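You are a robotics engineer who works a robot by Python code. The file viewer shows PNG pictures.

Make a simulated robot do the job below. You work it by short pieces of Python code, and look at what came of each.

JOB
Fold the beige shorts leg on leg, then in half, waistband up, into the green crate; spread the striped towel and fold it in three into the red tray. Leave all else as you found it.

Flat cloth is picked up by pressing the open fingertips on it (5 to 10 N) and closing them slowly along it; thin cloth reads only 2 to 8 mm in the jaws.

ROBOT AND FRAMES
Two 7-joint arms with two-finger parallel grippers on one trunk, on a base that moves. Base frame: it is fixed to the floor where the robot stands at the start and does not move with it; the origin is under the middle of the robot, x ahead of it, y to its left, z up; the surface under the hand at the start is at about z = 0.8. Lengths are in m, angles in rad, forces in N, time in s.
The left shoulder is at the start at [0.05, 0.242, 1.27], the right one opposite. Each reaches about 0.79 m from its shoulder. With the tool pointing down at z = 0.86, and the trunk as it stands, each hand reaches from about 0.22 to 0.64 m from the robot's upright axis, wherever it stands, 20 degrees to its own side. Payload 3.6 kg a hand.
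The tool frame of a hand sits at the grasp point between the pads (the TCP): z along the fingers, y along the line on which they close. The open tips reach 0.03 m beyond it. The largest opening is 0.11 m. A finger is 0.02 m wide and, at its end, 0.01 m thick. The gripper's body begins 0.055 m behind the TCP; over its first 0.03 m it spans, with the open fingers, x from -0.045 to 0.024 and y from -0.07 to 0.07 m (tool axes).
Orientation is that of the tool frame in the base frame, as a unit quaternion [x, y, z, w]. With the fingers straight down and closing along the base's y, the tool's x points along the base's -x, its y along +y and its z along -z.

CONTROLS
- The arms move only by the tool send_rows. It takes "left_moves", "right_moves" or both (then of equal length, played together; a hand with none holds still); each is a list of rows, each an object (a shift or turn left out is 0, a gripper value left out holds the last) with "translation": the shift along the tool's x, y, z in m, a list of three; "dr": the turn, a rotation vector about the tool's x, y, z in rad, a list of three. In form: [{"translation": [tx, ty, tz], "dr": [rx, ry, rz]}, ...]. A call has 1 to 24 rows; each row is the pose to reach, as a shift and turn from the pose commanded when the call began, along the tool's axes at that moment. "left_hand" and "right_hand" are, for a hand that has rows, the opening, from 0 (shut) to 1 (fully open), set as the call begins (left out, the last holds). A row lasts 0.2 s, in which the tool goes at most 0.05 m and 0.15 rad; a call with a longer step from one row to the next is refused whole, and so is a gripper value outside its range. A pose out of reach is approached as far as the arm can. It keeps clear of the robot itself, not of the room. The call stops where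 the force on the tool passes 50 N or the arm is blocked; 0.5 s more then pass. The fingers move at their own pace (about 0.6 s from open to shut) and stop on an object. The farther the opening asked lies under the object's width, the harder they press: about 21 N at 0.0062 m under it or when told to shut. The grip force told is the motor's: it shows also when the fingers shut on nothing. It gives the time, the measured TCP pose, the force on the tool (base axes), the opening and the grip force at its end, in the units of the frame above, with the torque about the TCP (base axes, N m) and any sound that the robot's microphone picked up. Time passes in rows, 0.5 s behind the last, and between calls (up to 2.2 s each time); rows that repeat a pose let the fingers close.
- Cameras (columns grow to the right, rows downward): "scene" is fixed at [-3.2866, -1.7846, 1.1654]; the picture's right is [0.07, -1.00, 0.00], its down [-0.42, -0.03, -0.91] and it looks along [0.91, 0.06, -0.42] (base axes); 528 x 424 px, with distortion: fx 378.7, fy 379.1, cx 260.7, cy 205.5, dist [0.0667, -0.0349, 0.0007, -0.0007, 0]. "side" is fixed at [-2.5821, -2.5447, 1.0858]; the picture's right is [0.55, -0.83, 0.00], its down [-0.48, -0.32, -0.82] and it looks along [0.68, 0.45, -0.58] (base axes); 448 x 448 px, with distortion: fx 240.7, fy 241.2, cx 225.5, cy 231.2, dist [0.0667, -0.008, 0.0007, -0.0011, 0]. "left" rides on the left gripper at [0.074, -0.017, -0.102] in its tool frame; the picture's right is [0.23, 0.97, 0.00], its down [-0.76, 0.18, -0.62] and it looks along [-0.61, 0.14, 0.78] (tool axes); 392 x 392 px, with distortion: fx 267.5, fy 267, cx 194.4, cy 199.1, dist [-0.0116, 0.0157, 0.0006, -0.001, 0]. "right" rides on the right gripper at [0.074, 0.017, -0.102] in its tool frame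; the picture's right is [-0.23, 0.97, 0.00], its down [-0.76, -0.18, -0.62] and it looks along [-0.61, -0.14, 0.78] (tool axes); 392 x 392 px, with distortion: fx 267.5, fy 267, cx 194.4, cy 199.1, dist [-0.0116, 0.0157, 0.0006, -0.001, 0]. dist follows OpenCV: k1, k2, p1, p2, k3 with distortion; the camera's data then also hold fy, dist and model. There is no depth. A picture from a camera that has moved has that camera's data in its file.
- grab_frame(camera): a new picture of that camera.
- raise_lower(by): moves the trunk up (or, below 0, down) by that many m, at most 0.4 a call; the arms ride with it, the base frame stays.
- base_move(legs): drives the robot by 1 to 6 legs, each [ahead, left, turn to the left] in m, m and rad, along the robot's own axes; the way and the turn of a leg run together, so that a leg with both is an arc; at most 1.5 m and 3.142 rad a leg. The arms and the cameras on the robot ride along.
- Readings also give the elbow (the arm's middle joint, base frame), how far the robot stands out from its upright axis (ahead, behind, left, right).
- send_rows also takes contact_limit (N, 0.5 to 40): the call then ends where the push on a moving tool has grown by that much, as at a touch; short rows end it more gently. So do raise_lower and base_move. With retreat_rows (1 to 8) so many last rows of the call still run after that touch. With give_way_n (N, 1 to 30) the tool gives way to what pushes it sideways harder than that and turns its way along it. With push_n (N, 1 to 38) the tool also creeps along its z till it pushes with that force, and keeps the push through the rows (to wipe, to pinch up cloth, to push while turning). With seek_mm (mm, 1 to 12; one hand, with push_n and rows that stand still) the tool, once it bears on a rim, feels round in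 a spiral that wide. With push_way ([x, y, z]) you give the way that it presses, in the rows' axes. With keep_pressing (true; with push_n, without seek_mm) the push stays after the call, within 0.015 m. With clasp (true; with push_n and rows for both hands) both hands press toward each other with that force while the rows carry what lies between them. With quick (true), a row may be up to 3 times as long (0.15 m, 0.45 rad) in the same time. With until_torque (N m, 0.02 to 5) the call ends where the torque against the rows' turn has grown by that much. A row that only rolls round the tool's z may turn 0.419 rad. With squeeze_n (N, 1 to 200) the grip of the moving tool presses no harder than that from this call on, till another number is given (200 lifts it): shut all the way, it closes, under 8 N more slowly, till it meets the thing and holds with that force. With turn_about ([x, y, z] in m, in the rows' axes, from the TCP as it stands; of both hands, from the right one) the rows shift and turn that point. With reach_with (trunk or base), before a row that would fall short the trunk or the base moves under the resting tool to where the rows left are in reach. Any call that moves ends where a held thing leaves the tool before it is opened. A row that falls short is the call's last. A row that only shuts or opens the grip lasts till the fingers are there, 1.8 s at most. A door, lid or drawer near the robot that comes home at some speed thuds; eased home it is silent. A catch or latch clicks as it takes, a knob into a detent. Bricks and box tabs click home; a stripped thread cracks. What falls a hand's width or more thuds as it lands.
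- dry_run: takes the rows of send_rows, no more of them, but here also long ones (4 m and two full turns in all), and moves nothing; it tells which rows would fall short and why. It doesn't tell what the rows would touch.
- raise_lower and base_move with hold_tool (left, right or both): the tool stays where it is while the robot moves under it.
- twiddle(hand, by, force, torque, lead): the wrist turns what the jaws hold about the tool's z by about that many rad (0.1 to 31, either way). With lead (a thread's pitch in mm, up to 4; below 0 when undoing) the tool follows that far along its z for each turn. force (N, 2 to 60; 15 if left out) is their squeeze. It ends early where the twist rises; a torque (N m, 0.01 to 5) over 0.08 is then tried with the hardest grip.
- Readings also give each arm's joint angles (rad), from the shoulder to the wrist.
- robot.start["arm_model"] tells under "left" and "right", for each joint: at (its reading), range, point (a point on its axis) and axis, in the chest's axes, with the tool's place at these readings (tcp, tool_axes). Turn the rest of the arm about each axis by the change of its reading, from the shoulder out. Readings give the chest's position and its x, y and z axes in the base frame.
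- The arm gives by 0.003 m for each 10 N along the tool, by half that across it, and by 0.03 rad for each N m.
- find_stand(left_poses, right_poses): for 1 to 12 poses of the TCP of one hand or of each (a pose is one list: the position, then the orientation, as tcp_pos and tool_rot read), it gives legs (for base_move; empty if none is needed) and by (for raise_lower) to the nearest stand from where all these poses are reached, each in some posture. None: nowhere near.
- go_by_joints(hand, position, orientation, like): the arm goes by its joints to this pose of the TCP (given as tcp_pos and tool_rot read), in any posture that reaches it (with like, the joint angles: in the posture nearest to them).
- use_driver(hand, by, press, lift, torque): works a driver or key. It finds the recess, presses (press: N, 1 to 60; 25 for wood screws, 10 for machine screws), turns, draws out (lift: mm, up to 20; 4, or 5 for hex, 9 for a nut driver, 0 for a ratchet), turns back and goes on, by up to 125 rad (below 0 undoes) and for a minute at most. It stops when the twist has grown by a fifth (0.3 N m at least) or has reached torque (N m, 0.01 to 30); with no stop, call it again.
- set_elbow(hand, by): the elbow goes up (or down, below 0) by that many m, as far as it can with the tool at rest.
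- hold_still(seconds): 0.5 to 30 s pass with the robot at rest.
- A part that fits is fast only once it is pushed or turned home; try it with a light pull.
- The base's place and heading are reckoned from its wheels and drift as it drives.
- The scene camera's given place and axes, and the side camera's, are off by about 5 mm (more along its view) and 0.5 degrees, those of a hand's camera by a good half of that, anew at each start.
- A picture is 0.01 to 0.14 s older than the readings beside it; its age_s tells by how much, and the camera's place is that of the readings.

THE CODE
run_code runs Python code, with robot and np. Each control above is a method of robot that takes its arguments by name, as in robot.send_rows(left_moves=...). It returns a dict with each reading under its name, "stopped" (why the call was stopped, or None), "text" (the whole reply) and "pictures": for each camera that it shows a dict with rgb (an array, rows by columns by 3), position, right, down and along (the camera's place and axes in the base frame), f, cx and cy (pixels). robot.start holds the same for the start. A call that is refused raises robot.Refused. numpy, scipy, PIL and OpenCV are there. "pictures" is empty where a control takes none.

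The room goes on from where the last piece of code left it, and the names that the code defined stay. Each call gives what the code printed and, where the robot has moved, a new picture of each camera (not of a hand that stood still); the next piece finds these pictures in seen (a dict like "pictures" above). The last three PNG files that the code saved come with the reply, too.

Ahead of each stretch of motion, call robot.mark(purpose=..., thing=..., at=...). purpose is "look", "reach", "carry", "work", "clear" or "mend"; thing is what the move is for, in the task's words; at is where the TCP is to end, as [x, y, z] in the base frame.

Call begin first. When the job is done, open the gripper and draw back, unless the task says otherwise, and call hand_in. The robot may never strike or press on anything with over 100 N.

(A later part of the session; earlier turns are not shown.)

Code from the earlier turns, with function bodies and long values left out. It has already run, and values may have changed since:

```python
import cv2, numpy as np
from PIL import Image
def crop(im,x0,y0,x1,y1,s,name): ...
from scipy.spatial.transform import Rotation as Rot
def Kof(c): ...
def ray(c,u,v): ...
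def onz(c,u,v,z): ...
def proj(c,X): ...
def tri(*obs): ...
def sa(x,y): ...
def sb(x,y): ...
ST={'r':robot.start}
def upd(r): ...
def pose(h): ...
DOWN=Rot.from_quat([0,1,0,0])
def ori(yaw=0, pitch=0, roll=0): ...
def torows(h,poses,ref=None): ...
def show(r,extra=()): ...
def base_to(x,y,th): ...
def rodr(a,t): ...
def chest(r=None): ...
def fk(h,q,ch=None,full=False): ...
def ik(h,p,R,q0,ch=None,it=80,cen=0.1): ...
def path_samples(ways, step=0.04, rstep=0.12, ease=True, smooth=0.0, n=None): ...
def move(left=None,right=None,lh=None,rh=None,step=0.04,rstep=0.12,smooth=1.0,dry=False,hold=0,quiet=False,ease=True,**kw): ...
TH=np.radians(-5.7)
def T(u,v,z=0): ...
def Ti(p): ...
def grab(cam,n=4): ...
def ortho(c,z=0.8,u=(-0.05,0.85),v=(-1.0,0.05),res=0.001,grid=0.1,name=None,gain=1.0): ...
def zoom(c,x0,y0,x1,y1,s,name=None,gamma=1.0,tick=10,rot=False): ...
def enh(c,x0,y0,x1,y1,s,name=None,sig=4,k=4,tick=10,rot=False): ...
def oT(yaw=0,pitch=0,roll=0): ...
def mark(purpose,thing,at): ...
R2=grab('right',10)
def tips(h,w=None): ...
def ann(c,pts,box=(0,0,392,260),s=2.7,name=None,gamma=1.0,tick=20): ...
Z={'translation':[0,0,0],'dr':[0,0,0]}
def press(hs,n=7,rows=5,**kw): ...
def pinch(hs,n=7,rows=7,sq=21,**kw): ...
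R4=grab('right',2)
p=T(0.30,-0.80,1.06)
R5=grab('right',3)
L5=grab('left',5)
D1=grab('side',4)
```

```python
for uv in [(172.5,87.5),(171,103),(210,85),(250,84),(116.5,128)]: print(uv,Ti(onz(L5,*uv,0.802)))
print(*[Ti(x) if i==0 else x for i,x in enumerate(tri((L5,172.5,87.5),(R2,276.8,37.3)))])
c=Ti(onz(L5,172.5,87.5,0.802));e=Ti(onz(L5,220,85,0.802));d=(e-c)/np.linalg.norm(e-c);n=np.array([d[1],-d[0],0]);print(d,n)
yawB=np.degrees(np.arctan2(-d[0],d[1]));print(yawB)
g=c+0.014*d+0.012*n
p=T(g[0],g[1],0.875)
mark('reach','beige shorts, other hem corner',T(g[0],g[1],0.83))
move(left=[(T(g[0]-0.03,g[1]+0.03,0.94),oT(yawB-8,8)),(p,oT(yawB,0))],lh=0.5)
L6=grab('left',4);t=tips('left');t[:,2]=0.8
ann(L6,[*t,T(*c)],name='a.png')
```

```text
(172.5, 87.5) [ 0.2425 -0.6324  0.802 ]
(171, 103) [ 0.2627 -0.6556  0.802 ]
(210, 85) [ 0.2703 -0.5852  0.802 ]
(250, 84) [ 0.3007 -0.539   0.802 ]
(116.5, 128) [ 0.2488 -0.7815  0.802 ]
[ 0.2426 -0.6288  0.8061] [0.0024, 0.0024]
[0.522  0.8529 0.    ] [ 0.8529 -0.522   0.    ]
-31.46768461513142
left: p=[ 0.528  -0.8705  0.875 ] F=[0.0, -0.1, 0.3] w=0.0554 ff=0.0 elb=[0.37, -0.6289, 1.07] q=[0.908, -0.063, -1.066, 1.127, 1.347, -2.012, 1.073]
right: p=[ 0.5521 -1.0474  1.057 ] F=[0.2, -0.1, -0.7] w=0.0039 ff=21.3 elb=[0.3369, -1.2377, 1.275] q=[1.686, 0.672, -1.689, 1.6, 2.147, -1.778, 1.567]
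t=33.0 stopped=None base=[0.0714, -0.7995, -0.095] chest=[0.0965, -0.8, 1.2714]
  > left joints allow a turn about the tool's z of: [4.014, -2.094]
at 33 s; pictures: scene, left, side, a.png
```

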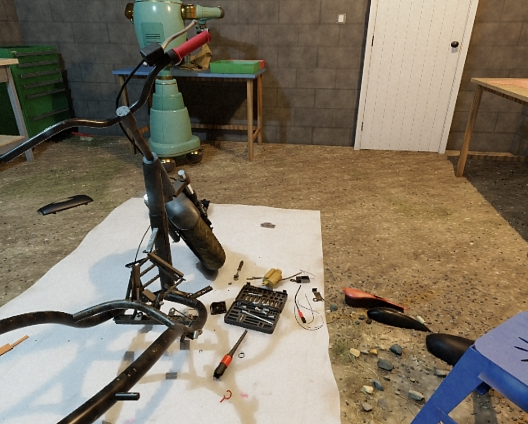

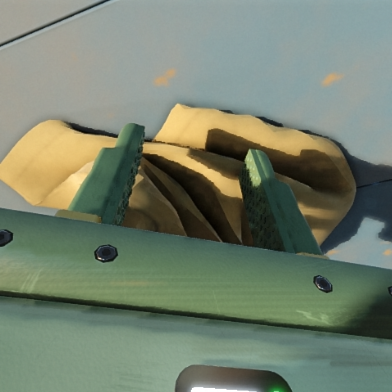

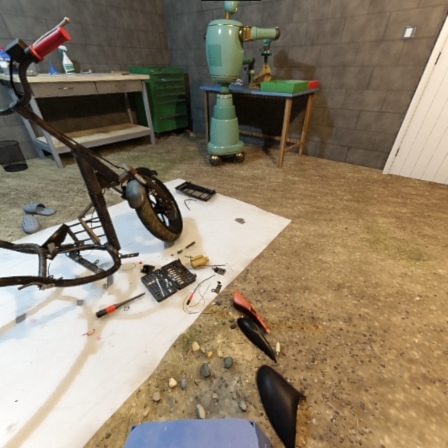

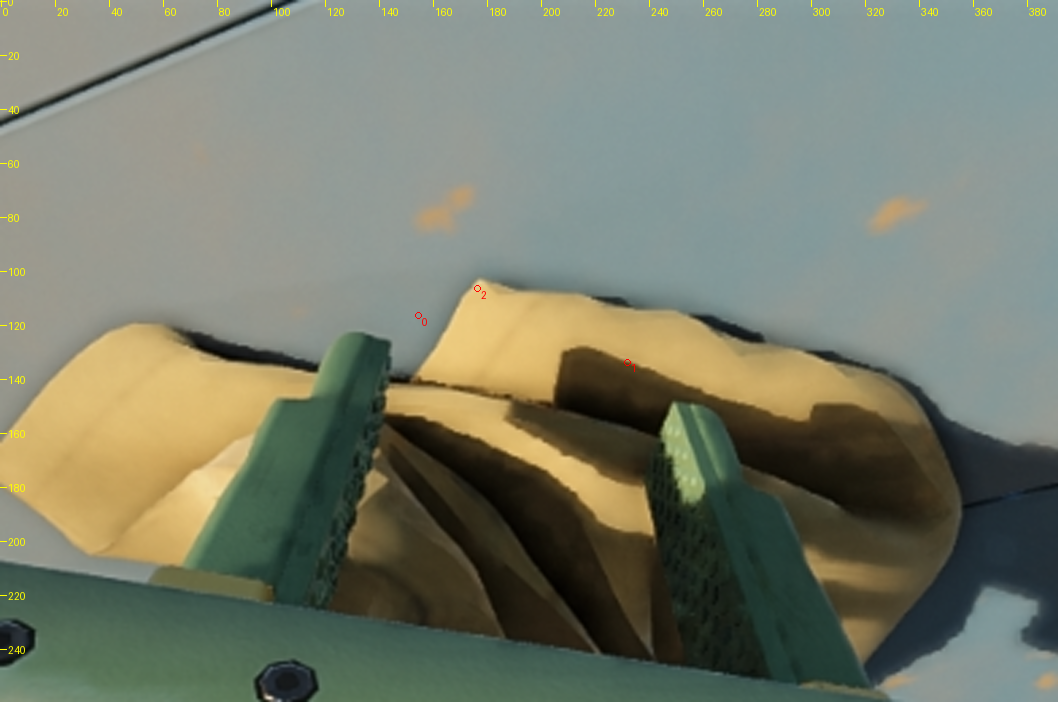

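```python
print(*[Ti(x) if i==0 else x for i,x in enumerate(tri((L5,172.5,87.5),(L6,177.5,103.5)))])
g=c+0.015*d+0.009*n
mark('reach','beige shorts, other hem corner',T(g[0],g[1],0.83))
move(left=(T(g[0],g[1],0.840),oT(yawB,0)),step=0.02,quiet=True)
press(['left'],rows=4)
L7=grab('left',1)
pinch(['left'])
L8=grab('left',2);zoom(L7,0,0,392,260,2.7,'a.png',tick=20);zoom(L8,0,0,392,260,2.7,'b.png',tick=20)
```

```text
[ 0.2405 -0.6303  0.8049] [0.0004, 0.0004]
left: p=[ 0.5273 -0.8701  0.8312] F=[-0.8, 0.6, 3.2] w=0.0554 ff=0.1 elb=[0.3609, -0.635, 1.0611] q=[0.869, -0.084, -1.096, 1.009, 1.22, -1.822, 0.939]
right: p=[ 0.5518 -1.0473  1.0572] F=[0.0, 0.0, -0.9] w=0.0039 ff=21.0 elb=[0.3369, -1.2377, 1.275] q=[1.686, 0.672, -1.689, 1.6, 2.145, -1.778, 1.567]
t=35.3 stopped=None base=[0.0714, -0.7995, -0.095] chest=[0.0961, -0.7999, 1.2715]
  > left joints allow a turn about the tool's z of: [4.014, -2.094]
left: p=[ 0.5273 -0.8702  0.8318] F=[0.3, 1.5, 6.9] w=0.0073 ff=17.6 elb=[0.3609, -0.635, 1.0611] q=[0.869, -0.086, -1.096, 1.009, 1.22, -1.827, 0.942]
right: p=[ 0.5517 -1.0471  1.0573] F=[0.3, -0.1, -0.9] w=0.0039 ff=20.4 elb=[0.3369, -1.2377, 1.275] q=[1.686, 0.672, -1.689, 1.6, 2.145, -1.778, 1.567]
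t=37.6 stopped=None base=[0.0714, -0.7995, -0.095] chest=[0.096, -0.7997, 1.2714]
  > left joints allow a turn about the tool's z of: [4.014, -2.269]
at 38 s; pictures: scene, left, side, a.png, b.png
```

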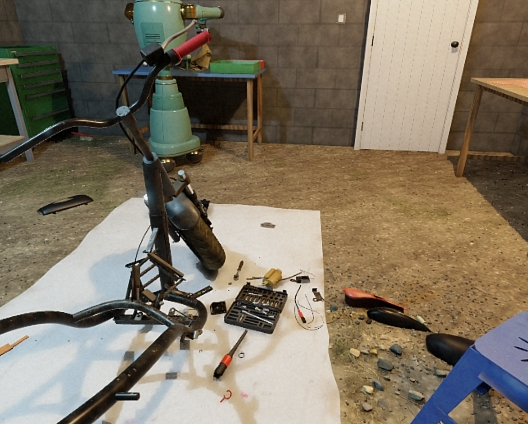

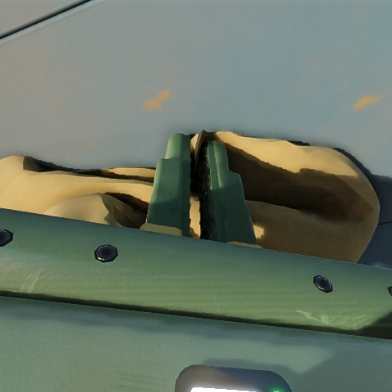

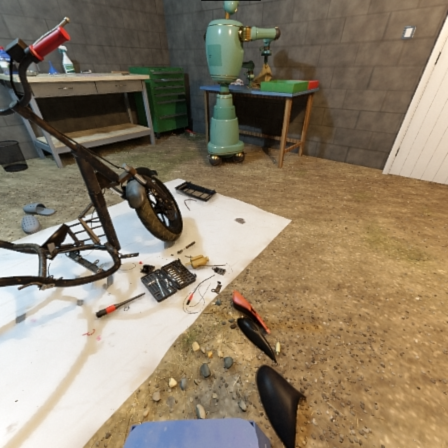

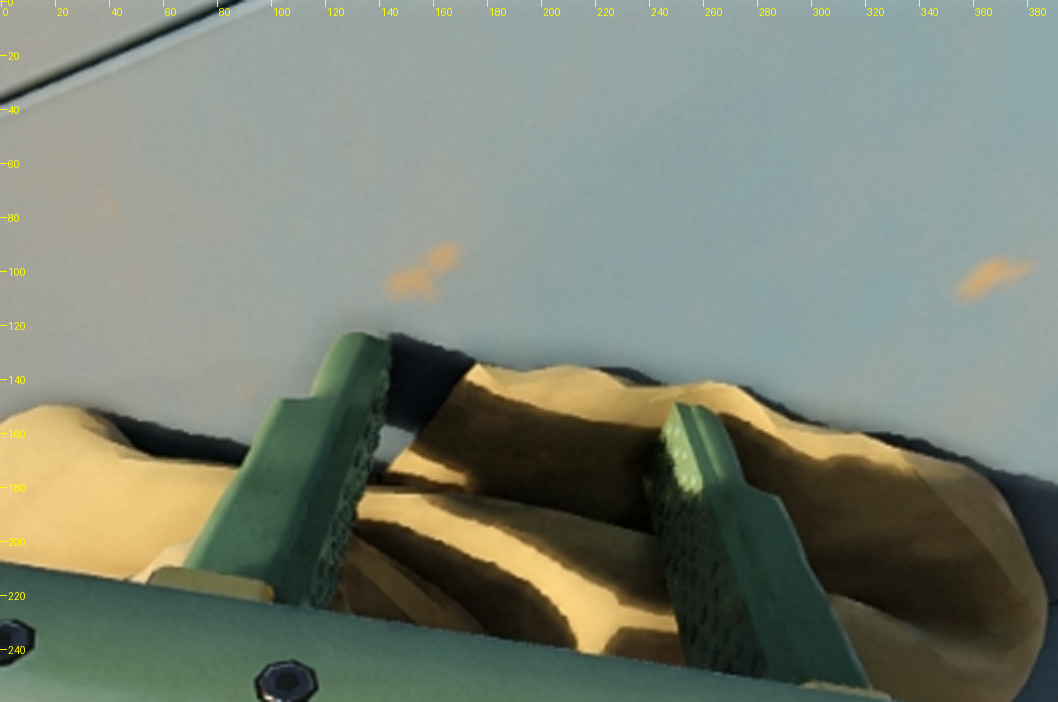

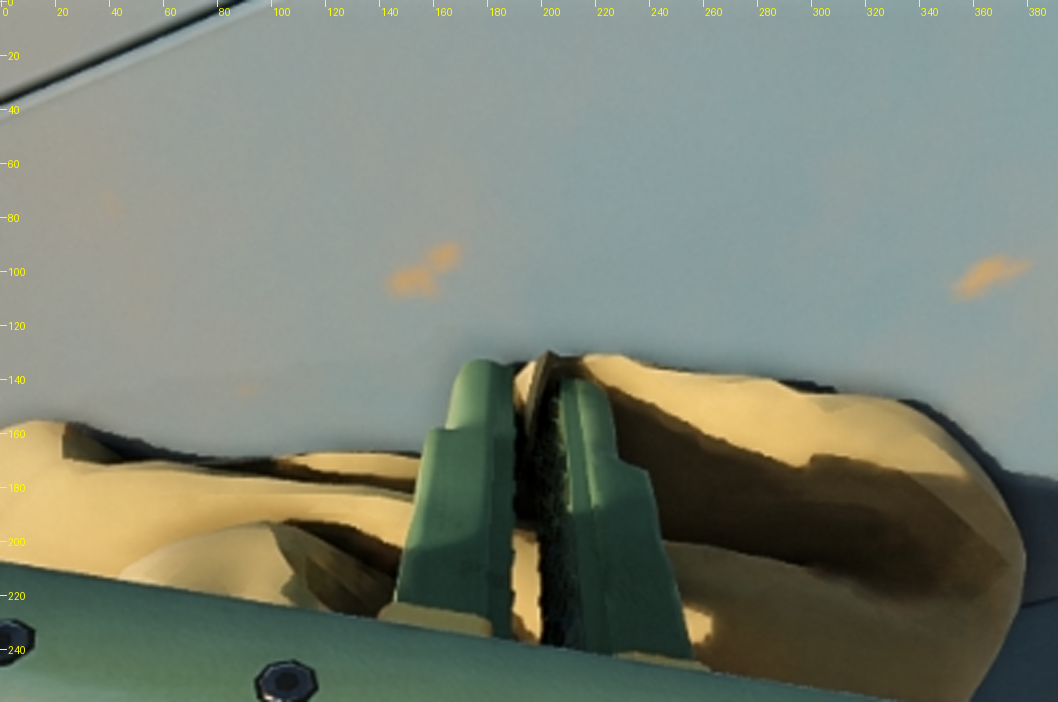

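```python
Lw=[(T(0.24,-0.60,0.90),oT(-25,0)),(T(0.25,-0.46,1.08),oT(-10,0)),(T(0.26,-0.42,1.27),oT(0,2))]
Rw=[(T(0.30,-0.80,1.08),oT(-5,0)),(T(0.28,-0.81,1.17),oT(0,0)),(T(0.26,-0.82,1.27),oT(0,2))]
r=move(left=Lw,right=Rw,dry=True)
if 'every row' in r['text']:
    mark('work','beige shorts: lift and open out',Lw[-1][0])
    move(left=Lw,right=Rw,step=0.035)
def views(n=3,box=(0,0,392,260)):
    Lc=grab('left',n);Rc=grab('right',n)
    zoom(Lc,*box,2.7,'a.png',tick=20,rot=True);zoom(Rc,*box,2.7,'b.png',tick=20,rot=True)
    Dc=grab('side',3);Sc=grab('scene',3)
    a=zoom(Dc,205,0,325,110,6);b=zoom(Sc,140,0,280,110,6)
    w=Image.new('RGB',(a.width+b.width,a.height));w.paste(a,(0,0));w.paste(b,(a.width,0));w.save('c.png')
    return Lc,Rc
L9,R9=views()
```

```text
dry 14 every row is in reach
left: p=[ 0.5481 -0.6638  1.2667] F=[0.1, -0.7, -1.1] w=0.0034 ff=9.6 elb=[0.407, -0.426, 1.3591] q=[1.972, 0.63, -1.417, 1.627, 2.735, -2.391, 1.955]
right: p=[ 0.5101 -1.0631  1.2697] F=[-0.1, 0.4, -1.9] w=0.0039 ff=21.1 elb=[0.292, -1.2502, 1.3939] q=[2.183, 0.731, -1.71, 1.635, 2.71, -2.166, 1.67]
t=41.8 stopped=None base=[0.0714, -0.7995, -0.095] chest=[0.0967, -0.7998, 1.2717]
  > left joints allow a turn about the tool's z of: [5.236, -1.745]
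  > right joints allow a turn about the tool's z of: [1.745, -5.061]
at 47 s; pictures: scene, right, left, side, a.png, b.png, c.png
```

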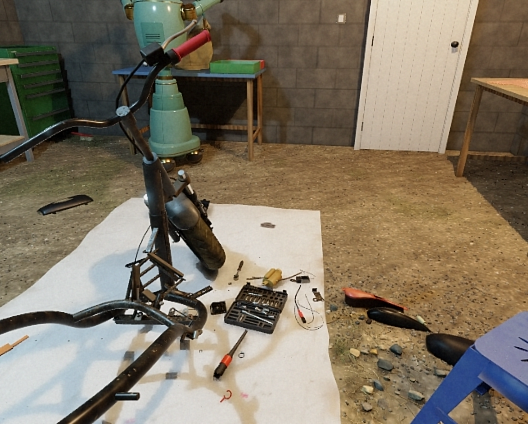

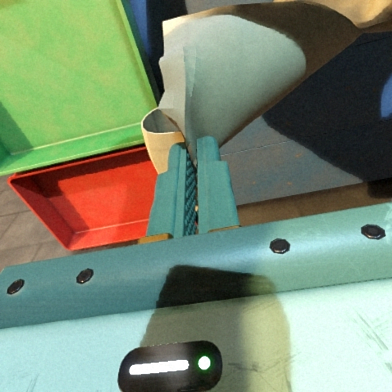

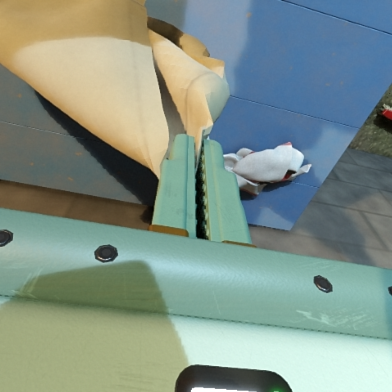

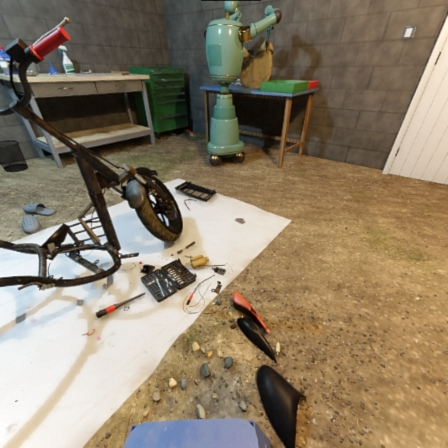

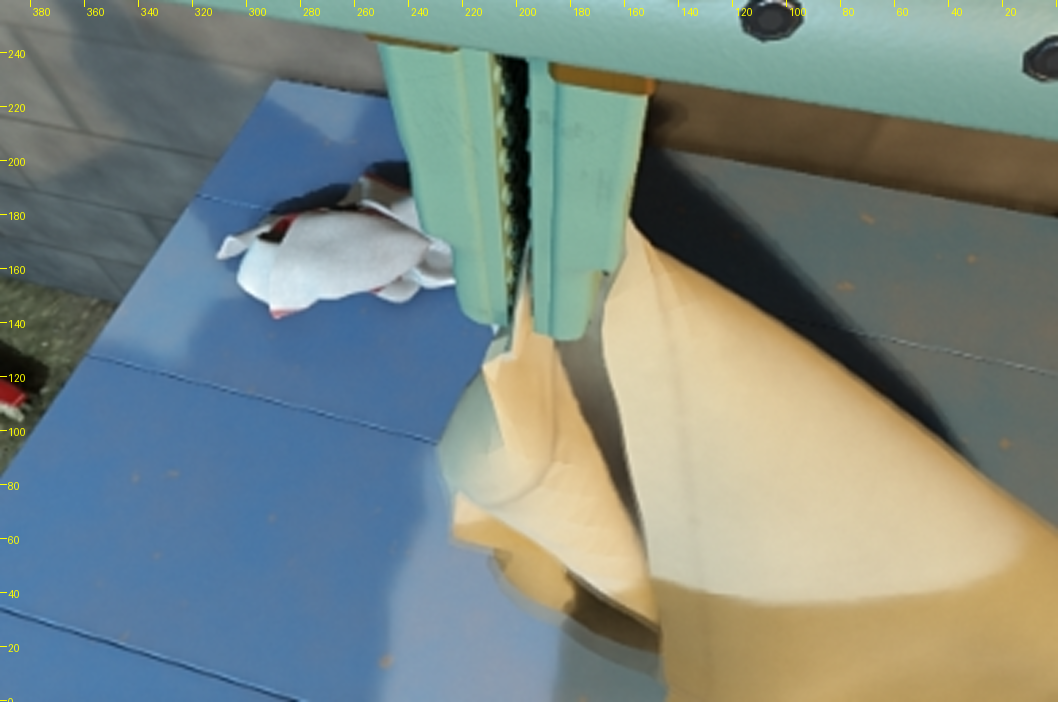

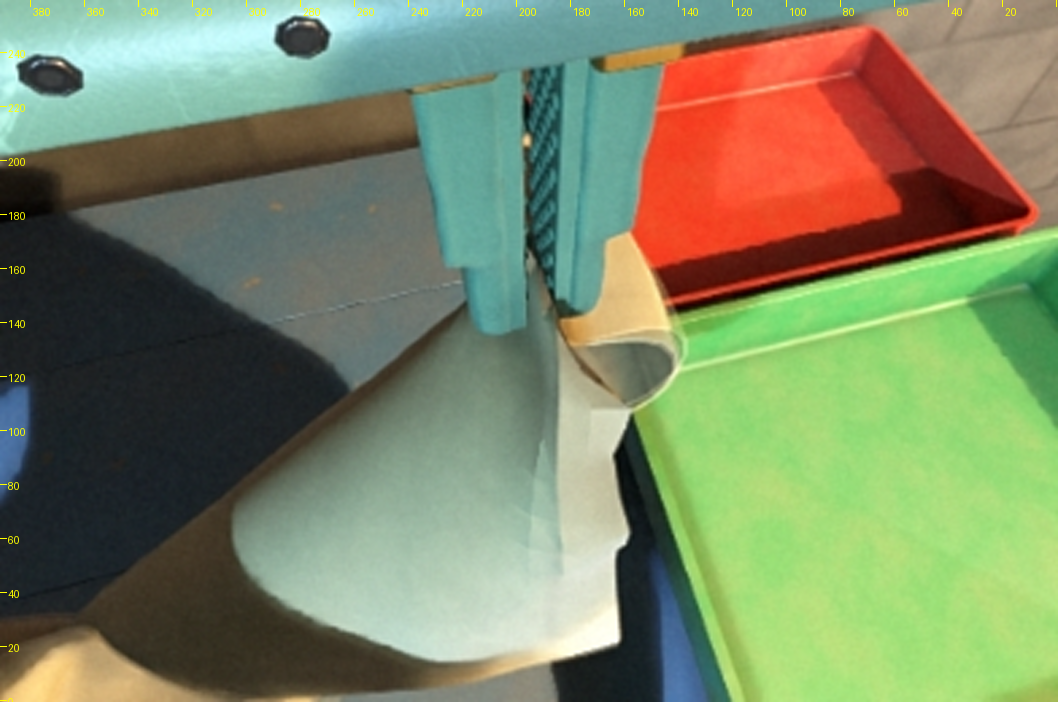

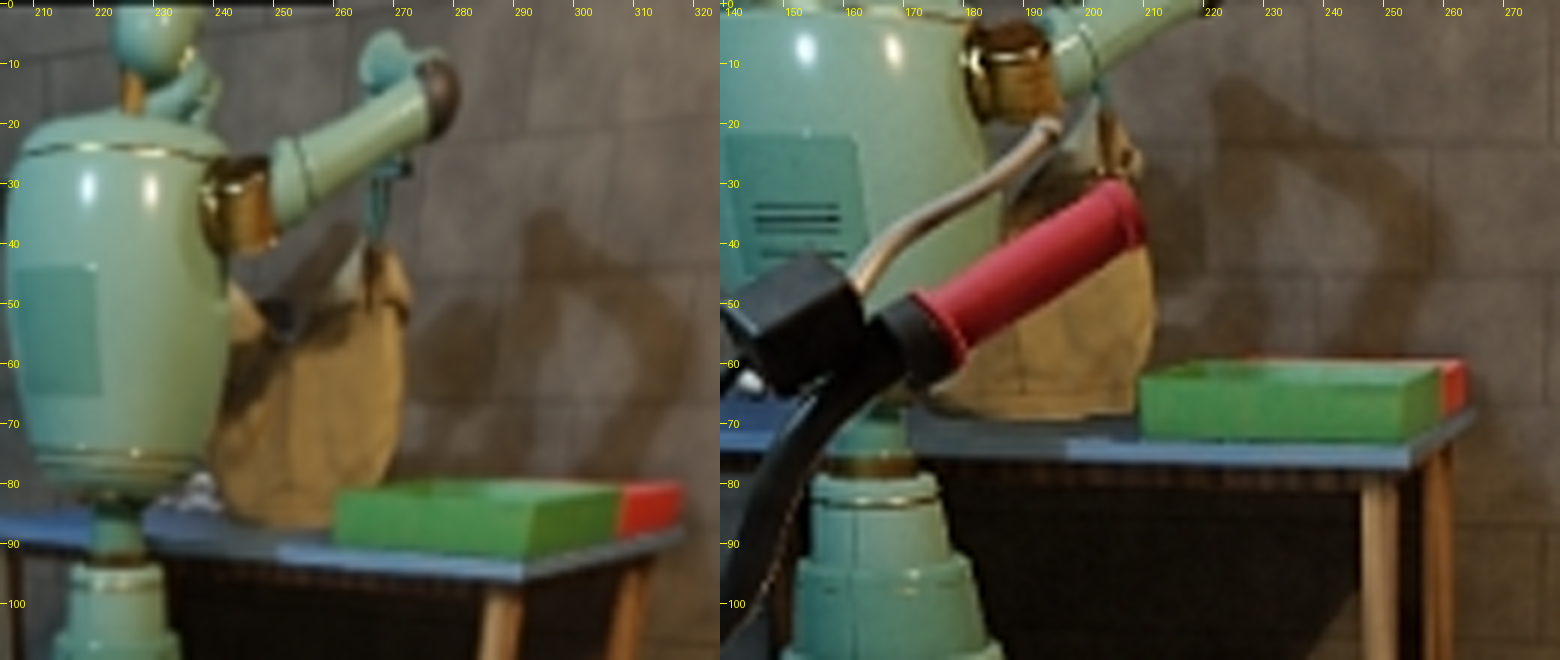

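```python
def oL(yaw=0,lu=0,lv=0):
    # yaw in table frame, then lean fingers toward +u by lu and toward +v by lv (deg)
    rv=np.radians([lv,-lu,0.])
    return Rot.from_euler('z',TH)*Rot.from_rotvec(rv)*Rot.from_euler('z',yaw,degrees=True)*DOWN
def tp(u,v,z,R,d=0.03):
    # pose from the fingertip point
    return (T(u,v,z)-R.apply([0,0,d]),R)
Lw=[tp(0.36,-0.40,1.275,oL(-40,22)),tp(0.50,-0.385,1.26,oL(-80,42)),tp(0.44,-0.385,1.19,oL(-80,38)),tp(0.25,-0.385,1.0,oL(-80,25)),tp(0.11,-0.385,0.875,oL(-80,15))]
Rw=[tp(0.36,-0.81,1.275,oL(-40,22)),tp(0.50,-0.795,1.26,oL(-75,42)),tp(0.44,-0.795,1.19,oL(-75,38)),tp(0.25,-0.795,1.0,oL(-75,25)),tp(0.11,-0.795,0.875,oL(-70,15))]
r=move(left=Lw+[tp(0.05,-0.385,0.815,oL(-80,10))],right=Rw+[tp(0.05,-0.795,0.815,oL(-70,10))],dry=True)
def chk(h,W,q=None,ch=None):
    q=q if q is not None else ST['r'][h+'_joint angles']
    for p,R in W:
        q,e,mg,el=ik(h,p,R,q,ch);print(h,Ti(p).round(3),q.round(2),'err',round(e,4),'mg',round(mg,2),Ti(el).round(2))
chk('left',Lw);chk('right',Rw)
```

```text
dry 30 every row is in reach
left [ 0.349 -0.4    1.303] [ 2.03  0.6  -1.47  1.47  2.25 -2.06  0.85] err 0.0 mg 0.61 [ 0.09 -0.2   1.37]
left [ 0.48  -0.385  1.282] [ 1.75  0.47 -1.19  1.16  1.54 -1.68 -0.26] err 0.0 mg 0.87 [ 0.13 -0.24  1.31]
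left [ 0.422 -0.385  1.214] [ 1.66  0.65 -1.28  1.53  1.58 -1.71 -0.03] err 0.0 mg 0.98 [ 0.11 -0.19  1.28]
left [ 0.237 -0.385  1.027] [ 1.32  0.94 -1.44  2.2   1.44 -1.73  0.41] err 0.0 mg 0.31 [ 0.04 -0.12  1.21]
left [ 0.102 -0.385  0.904] [ 0.85  1.   -1.47  2.37  1.12 -1.72  0.54] err 0.0 mg 0.14 [-0.02 -0.11  1.13]
right [ 0.349 -0.81   1.303] [ 2.13  0.65 -1.62  1.48  2.27 -1.93  2.16] err 0.0 mg 0.59 [ 0.08 -1.    1.39]
right [ 0.48  -0.795  1.282] [ 1.84  0.47 -1.38  1.16  1.61 -1.58  2.48] err 0.0 mg 0.52 [ 0.13 -0.95  1.33]
right [ 0.422 -0.795  1.214] [ 1.73  0.63 -1.39  1.53  1.61 -1.65  2.71] err 0.0 mg 0.29 [ 0.11 -1.    1.3 ]
right [ 0.237 -0.795  1.027] [ 0.96  0.81 -1.02  2.2   1.48 -2.05  2.98] err 0.0458 mg 0.02 [ 0.03 -1.05  1.13]
right [ 0.102 -0.795  0.904] [-0.12  0.18 -0.27  2.37  0.93 -2.39  2.46] err 0.0 mg 0.15 [-0.19 -0.89  0.96]
at 47 s; pictures: scene, side
```

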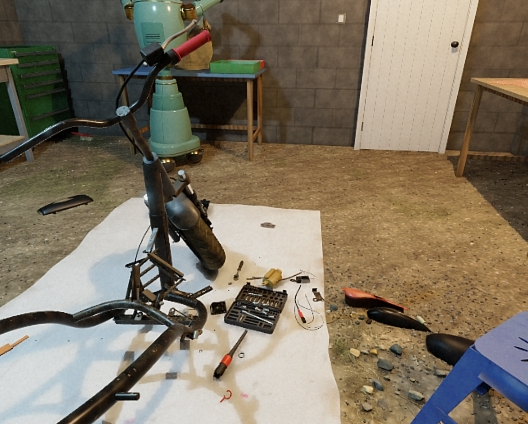

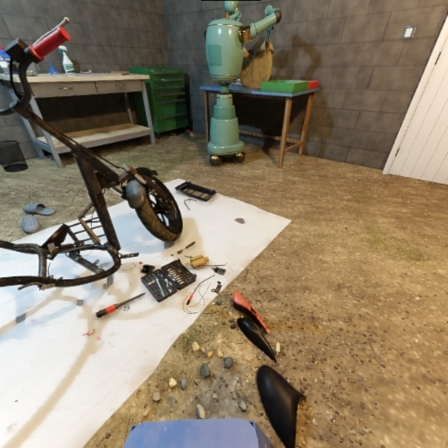

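```python
Rw=[tp(0.36,-0.81,1.275,oL(-25,22)),tp(0.50,-0.795,1.26,oL(-45,42)),tp(0.44,-0.795,1.19,oL(-45,38)),tp(0.25,-0.795,1.0,oL(-45,25)),tp(0.11,-0.795,0.875,oL(-45,15))]
mark('work','beige shorts: lay out flat',Lw[-1][0])
move(left=Lw[:2],right=Rw[:2],step=0.03,hold=2,lh=0,rh=0,squeeze_n=200)
if ST['r']['left_grip_width']>0.001 and ST['r']['right_grip_width']>0.001 and not ST['r']['stopped']:
    move(left=Lw[2:],right=Rw[2:],step=0.03)
L9,R9=views(2)
```

```text
left: p=[ 0.7713 -0.6516  1.2833] F=[-0.3, -0.3, -0.7] w=0.0034 ff=9.3 elb=[0.446, -0.5009, 1.263] q=[1.56, 0.358, -0.784, 1.171, 1.333, -1.913, -0.283]
right: p=[ 0.7306 -1.0616  1.2821] F=[-0.2, 0.2, -1.7] w=0.0039 ff=21.2 elb=[0.3569, -1.1861, 1.359] q=[1.967, 0.476, -1.607, 1.161, 1.724, -1.443, 1.939]
t=50.6 stopped=None base=[0.0714, -0.7995, -0.095] chest=[0.0968, -0.7998, 1.2715]
  > left joints allow a turn about the tool's z of: [2.618, -4.014]
  > right joints allow a turn about the tool's z of: [1.047, -4.887]
left: p=[ 0.3929 -0.6137  0.9054] F=[0.3, 0.0, 0.4] w=0.0031 ff=9.0 elb=[0.2558, -0.333, 1.0909] q=[0.503, 0.951, -1.08, 2.381, 1.148, -1.878, 0.431]
right: p=[ 0.355 -1.022  0.904] F=[0.5, 0.3, -0.3] w=0.0039 ff=20.6 elb=[0.2689, -1.2859, 1.184] q=[1.295, 0.892, -1.972, 2.368, 1.093, -1.578, 2.95]
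t=55.1 stopped=None base=[0.0715, -0.7995, -0.095] chest=[0.0963, -0.7998, 1.2717]
  > left joints allow a turn about the tool's z of: [3.665, -3.491]
  > right joints allow a turn about the tool's z of: [0.175, -6.283]
at 55 s; pictures: scene, right, left, side, a.png, b.png, c.png
```

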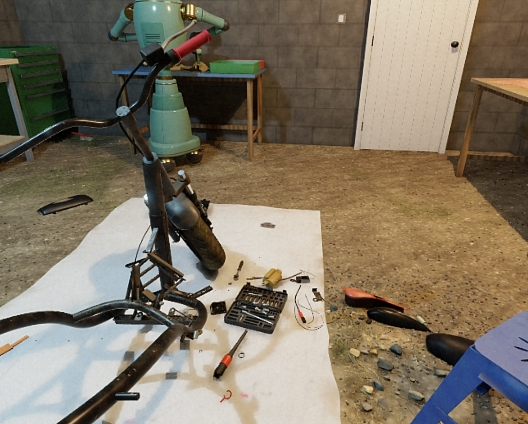

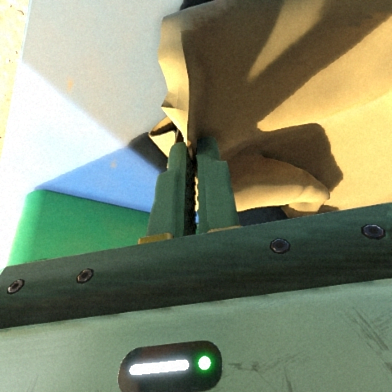

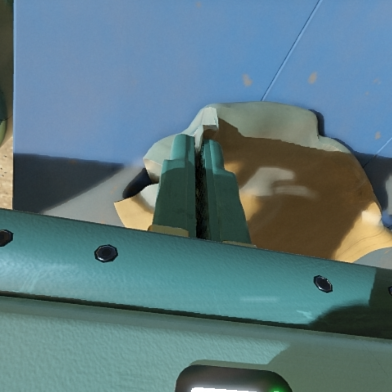

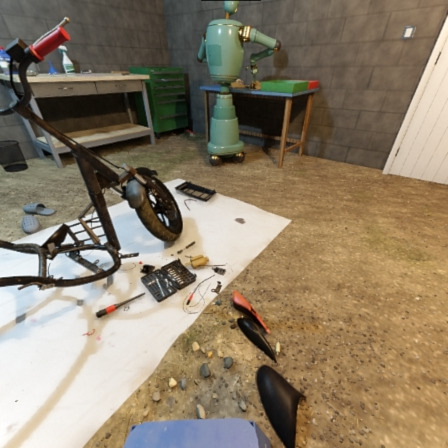

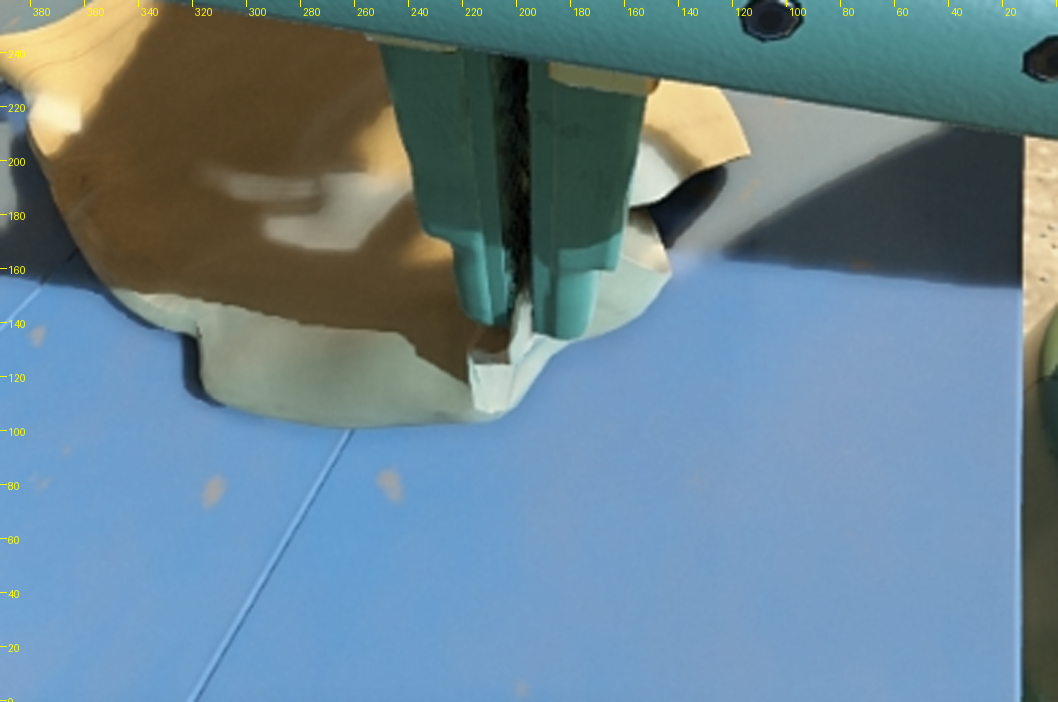

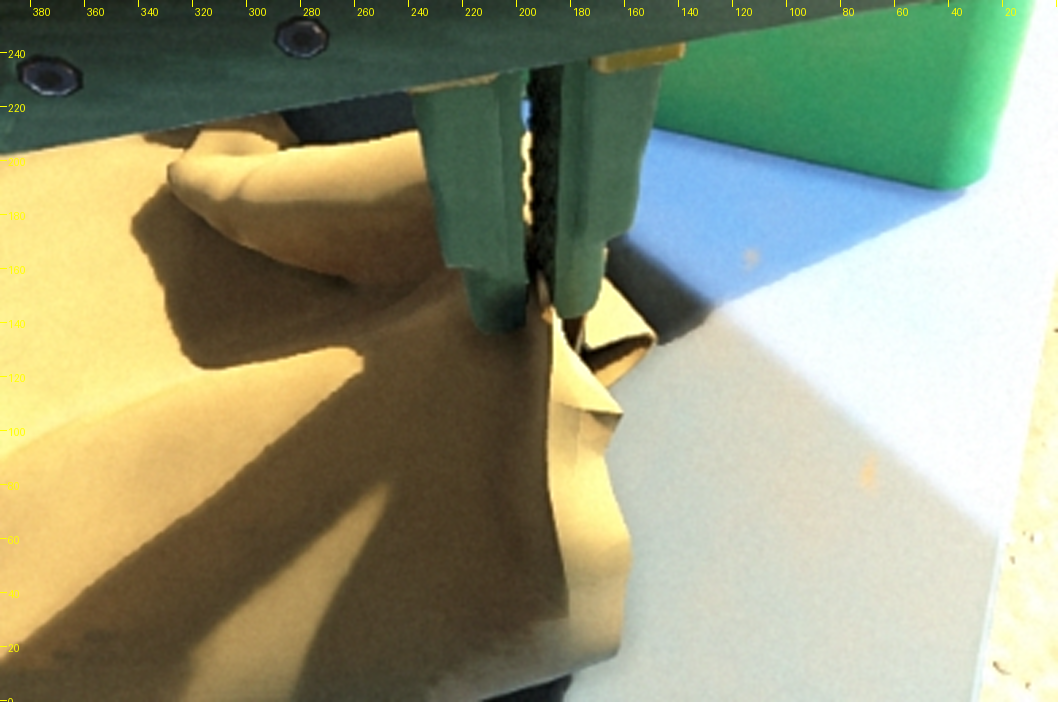

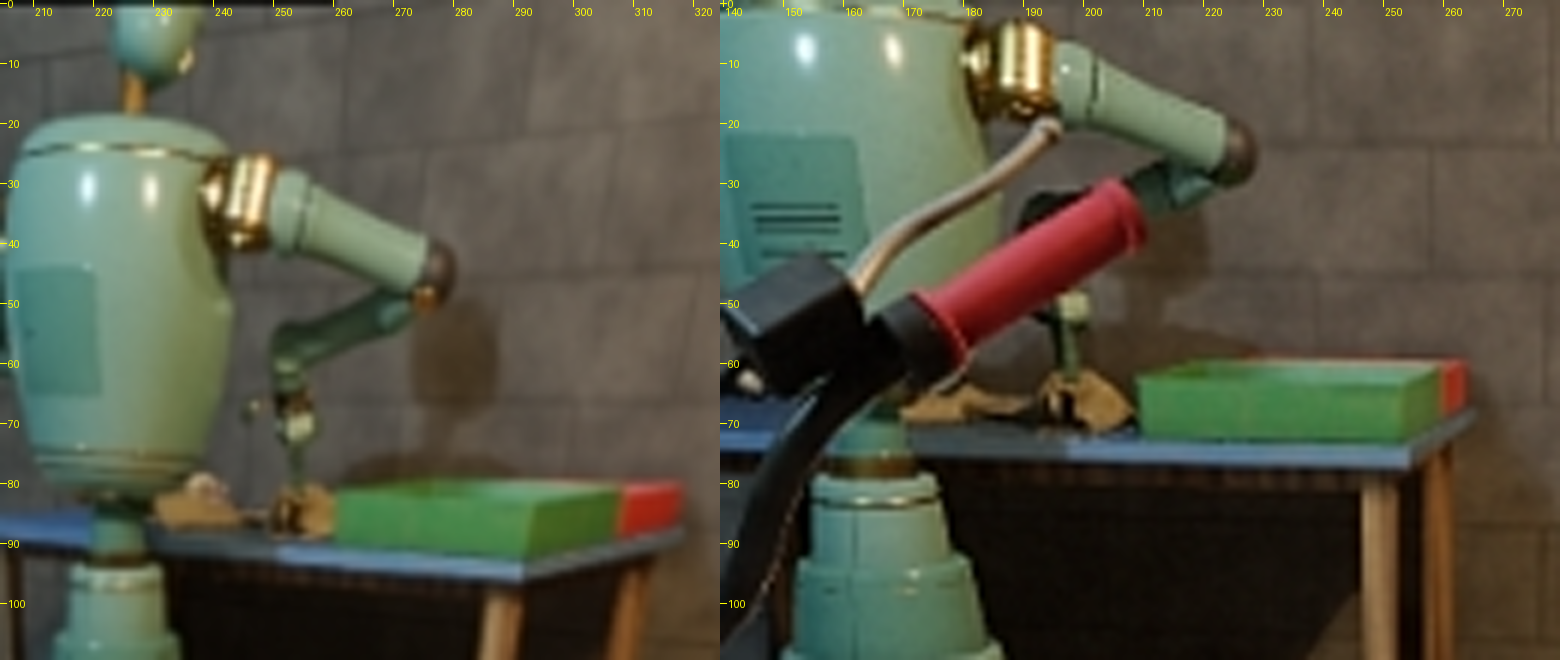

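```python
ortho(L9,name='a.png',u=(-0.05,0.75),v=(-1.0,-0.15));ortho(R9,name='b.png',u=(-0.05,0.75),v=(-1.0,-0.15))
```

```text
at 55 s; pictures: a.png, b.png
```

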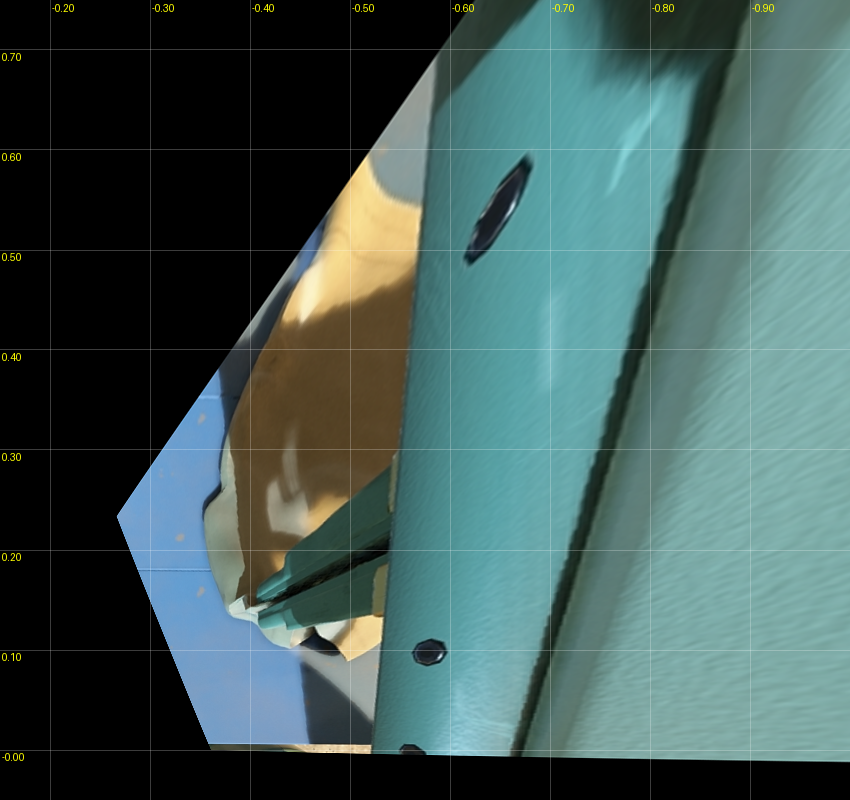

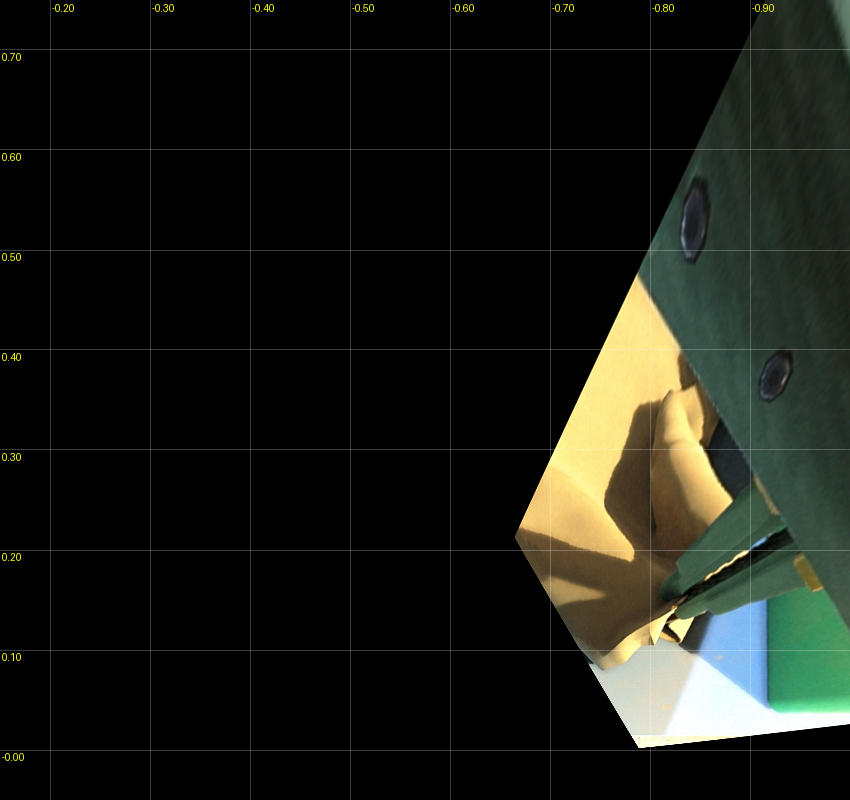

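```python
Lw=[tp(0.075,-0.345,0.84,oL(-80,12)),tp(0.06,-0.325,0.812,oL(-80,10))]
Rw=[tp(0.07,-0.78,0.845,oL(-38,12)),tp(0.05,-0.775,0.815,oL(-35,10))]
mark('work','beige shorts: set the hems down',Lw[-1][0])
move(left=Lw,right=Rw,step=0.02)
def openh(hs,o=0.5,rows=1):
    r=upd(robot.send_rows(**{h+'_moves':[Z]*rows for h in hs},**{h+'_hand':o for h in hs},squeeze_n=200));return r
mark('clear','beige shorts',T(0.10,-0.45,1.2))
openh(['left','right'],0.4)
Lw=[tp(0.04,-0.32,0.88,oL(-78,8)),(T(0.08,-0.38,1.08),oL(-40,3)),(T(0.12,-0.46,1.22),oL(-15,3))]
Rw=[tp(0.03,-0.775,0.885,oL(-35,8)),(T(0.07,-0.76,1.08),oL(-10,3)),(T(0.10,-0.76,1.20),oL(12,3))]
move(left=Lw,right=Rw,lh=1.0,rh=1.0)
La=grab('left',5);Ra=grab('right',5)
ortho(La,name='a.png',u=(-0.05,0.75),v=(-1.0,-0.15));ortho(Ra,name='b.png',u=(-0.05,0.75),v=(-1.0,-0.15))
```

```text
left: p=[ 0.3553 -0.551   0.8419] F=[0.4, -0.9, 0.1] w=0.0031 ff=9.0 elb=[0.2139, -0.2952, 1.122] q=[0.319, 1.134, -1.108, 2.286, 0.93, -1.484, 0.213]
right: p=[ 0.3    -0.9979  0.8437] F=[0.3, 0.4, 0.2] w=0.0039 ff=21.0 elb=[0.2589, -1.268, 1.129] q=[1.058, 0.812, -1.974, 2.299, 0.96, -1.58, 2.84]
t=57.5 stopped=None base=[0.0714, -0.7995, -0.095] chest=[0.0962, -0.7997, 1.2716]
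  > left joints allow a turn about the tool's z of: [3.316, -3.84]
  > right joints allow a turn about the tool's z of: [0.349, -6.109]
left: p=[ 0.3428 -0.5513  0.9164] F=[0.0, 0.0, 0.3] w=0.11 ff=0.0 elb=[0.221, -0.281, 1.157] q=[0.412, 1.239, -1.04, 2.51, 1.216, -1.696, 0.421]
right: p=[ 0.2872 -0.9947  0.9133] F=[-0.2, 0.0, -0.2] w=0.11 ff=0.2 elb=[0.268, -1.2759, 1.1581] q=[1.18, 0.846, -1.92, 2.512, 1.22, -1.778, 2.932]
t=59.8 stopped=None base=[0.0714, -0.7995, -0.095] chest=[0.0962, -0.7997, 1.2715]
  > left hand out of reach, approached as far as the arm can: row 3 (row 3: joint 4 at its end (1 is at the shoulder); short by 0.01 m and 0.017 rad)
  > right hand out of reach, approached as far as the arm can: row 3 (row 3: joint 4 at its end (1 is at the shoulder); short by 0.017 m and 0.017 rad)
  > left joints allow a turn about the tool's z of: [3.491, -2.618]
  > right joints allow a turn about the tool's z of: [0.175, -6.109]
at 60 s; pictures: scene, right, left, side, a.png, b.png
```

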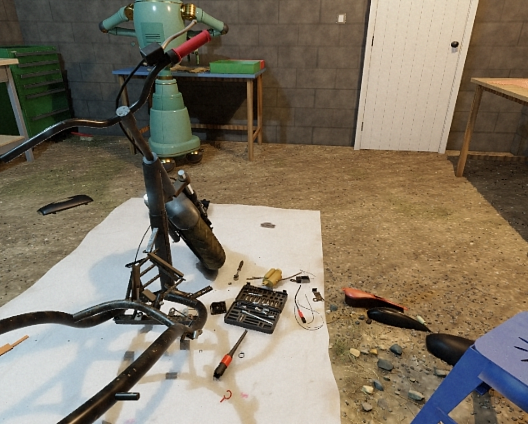

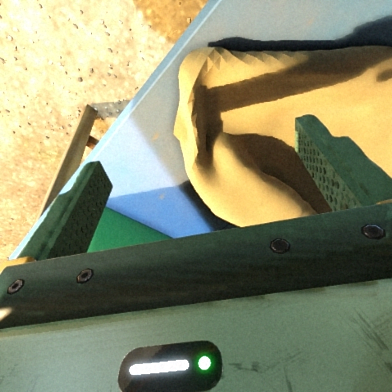

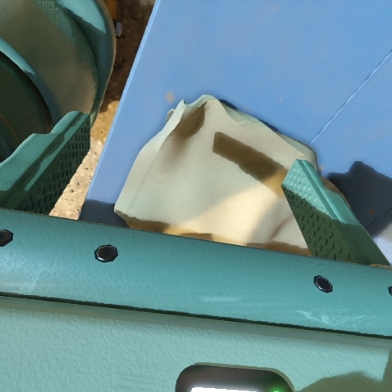

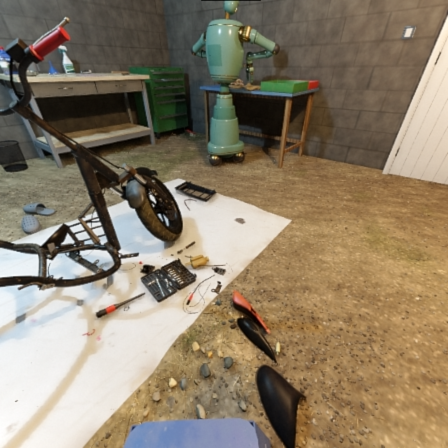

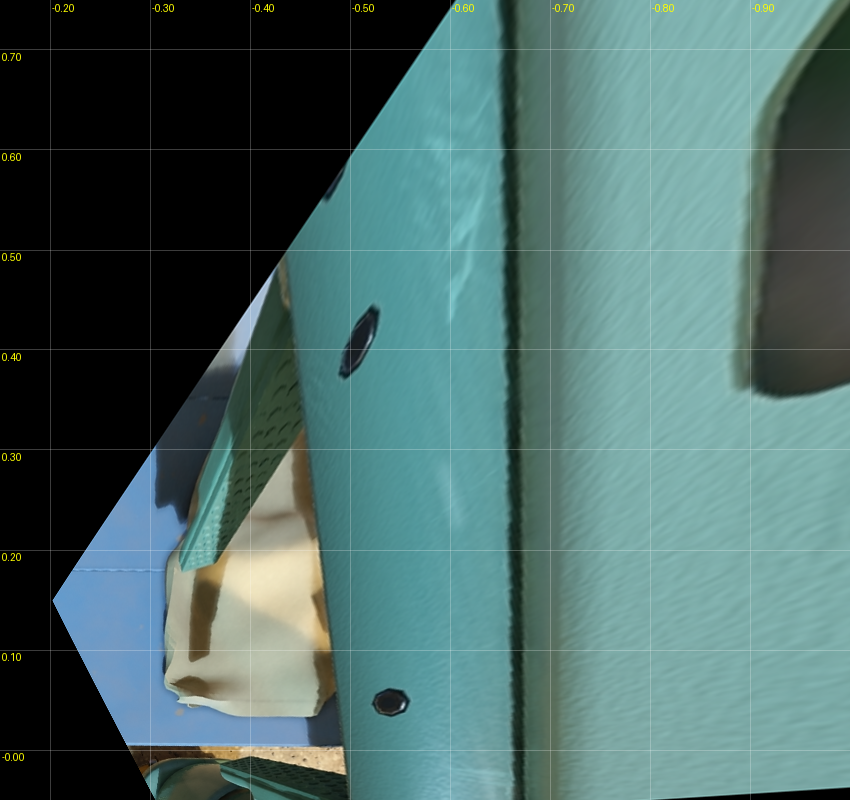

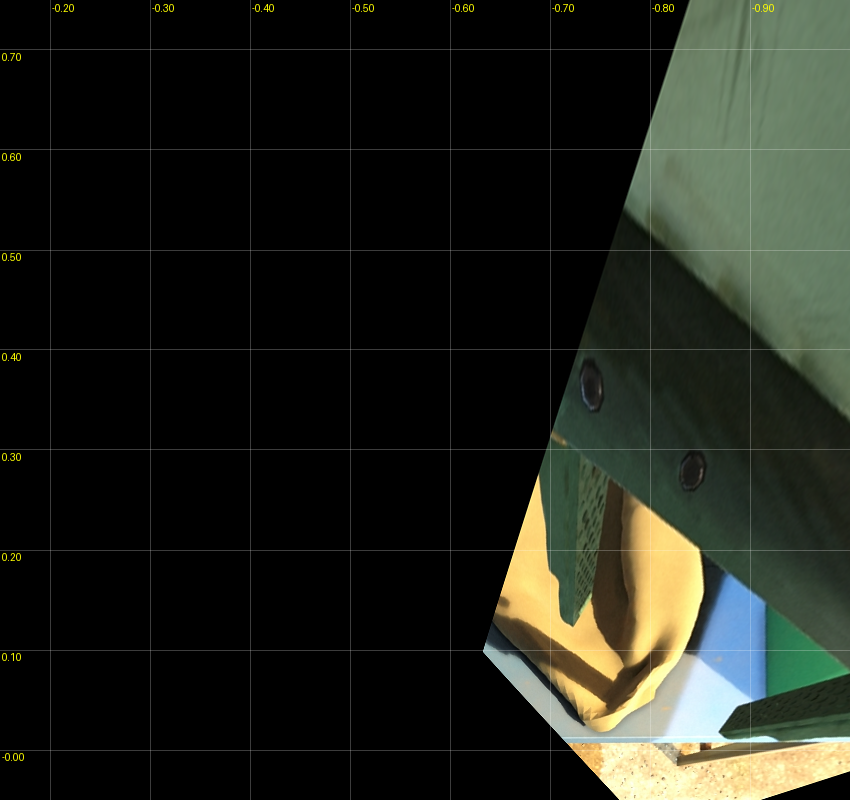

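```python
def go(left=None,right=None,**kw):
    d={k:kw[k] for k in ('step','rstep','smooth') if k in kw}
    r=move(left=left,right=right,dry=True,**d)
    if 'every row is in reach' not in r['text']: raise Exception('not in reach')
    return move(left=left,right=right,**kw)
Lw=[(T(0.13,-0.38,1.05),oL(-45,2)),(T(0.13,-0.45,1.23),oL(-15,2))]
Rw=[(T(0.12,-0.76,1.05),oL(-10,2)),(T(0.11,-0.75,1.23),oL(12,2))]
mark('look','beige shorts',Lw[-1][0])
go(left=Lw,right=Rw)
La=grab('left',5);Ra=grab('right',5)
ortho(La,name='a.png',u=(-0.05,0.75),v=(-1.0,-0.15));ortho(Ra,name='b.png',u=(-0.05,0.75),v=(-1.0,-0.15))
```

```text
dry 11 every row is in reach
left: p=[ 0.417  -0.6827  1.2295] F=[-0.1, 0.0, 0.1] w=0.11 ff=0.1 elb=[0.3988, -0.4029, 1.346] q=[1.927, 0.712, -1.328, 2.168, 2.761, -2.248, 2.072]
right: p=[ 0.3679 -0.9796  1.2301] F=[-0.1, -0.2, -0.6] w=0.11 ff=0.1 elb=[0.2909, -1.258, 1.3809] q=[2.112, 0.766, -1.501, 2.243, 2.717, -2.032, 1.977]
t=62.5 stopped=None base=[0.0714, -0.7995, -0.095] chest=[0.0964, -0.7999, 1.2717]
  > left joints allow a turn about the tool's z of: [5.236, -1.92]
  > right joints allow a turn about the tool's z of: [1.92, -5.236]
at 62 s; pictures: scene, right, left, side, a.png, b.png
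```

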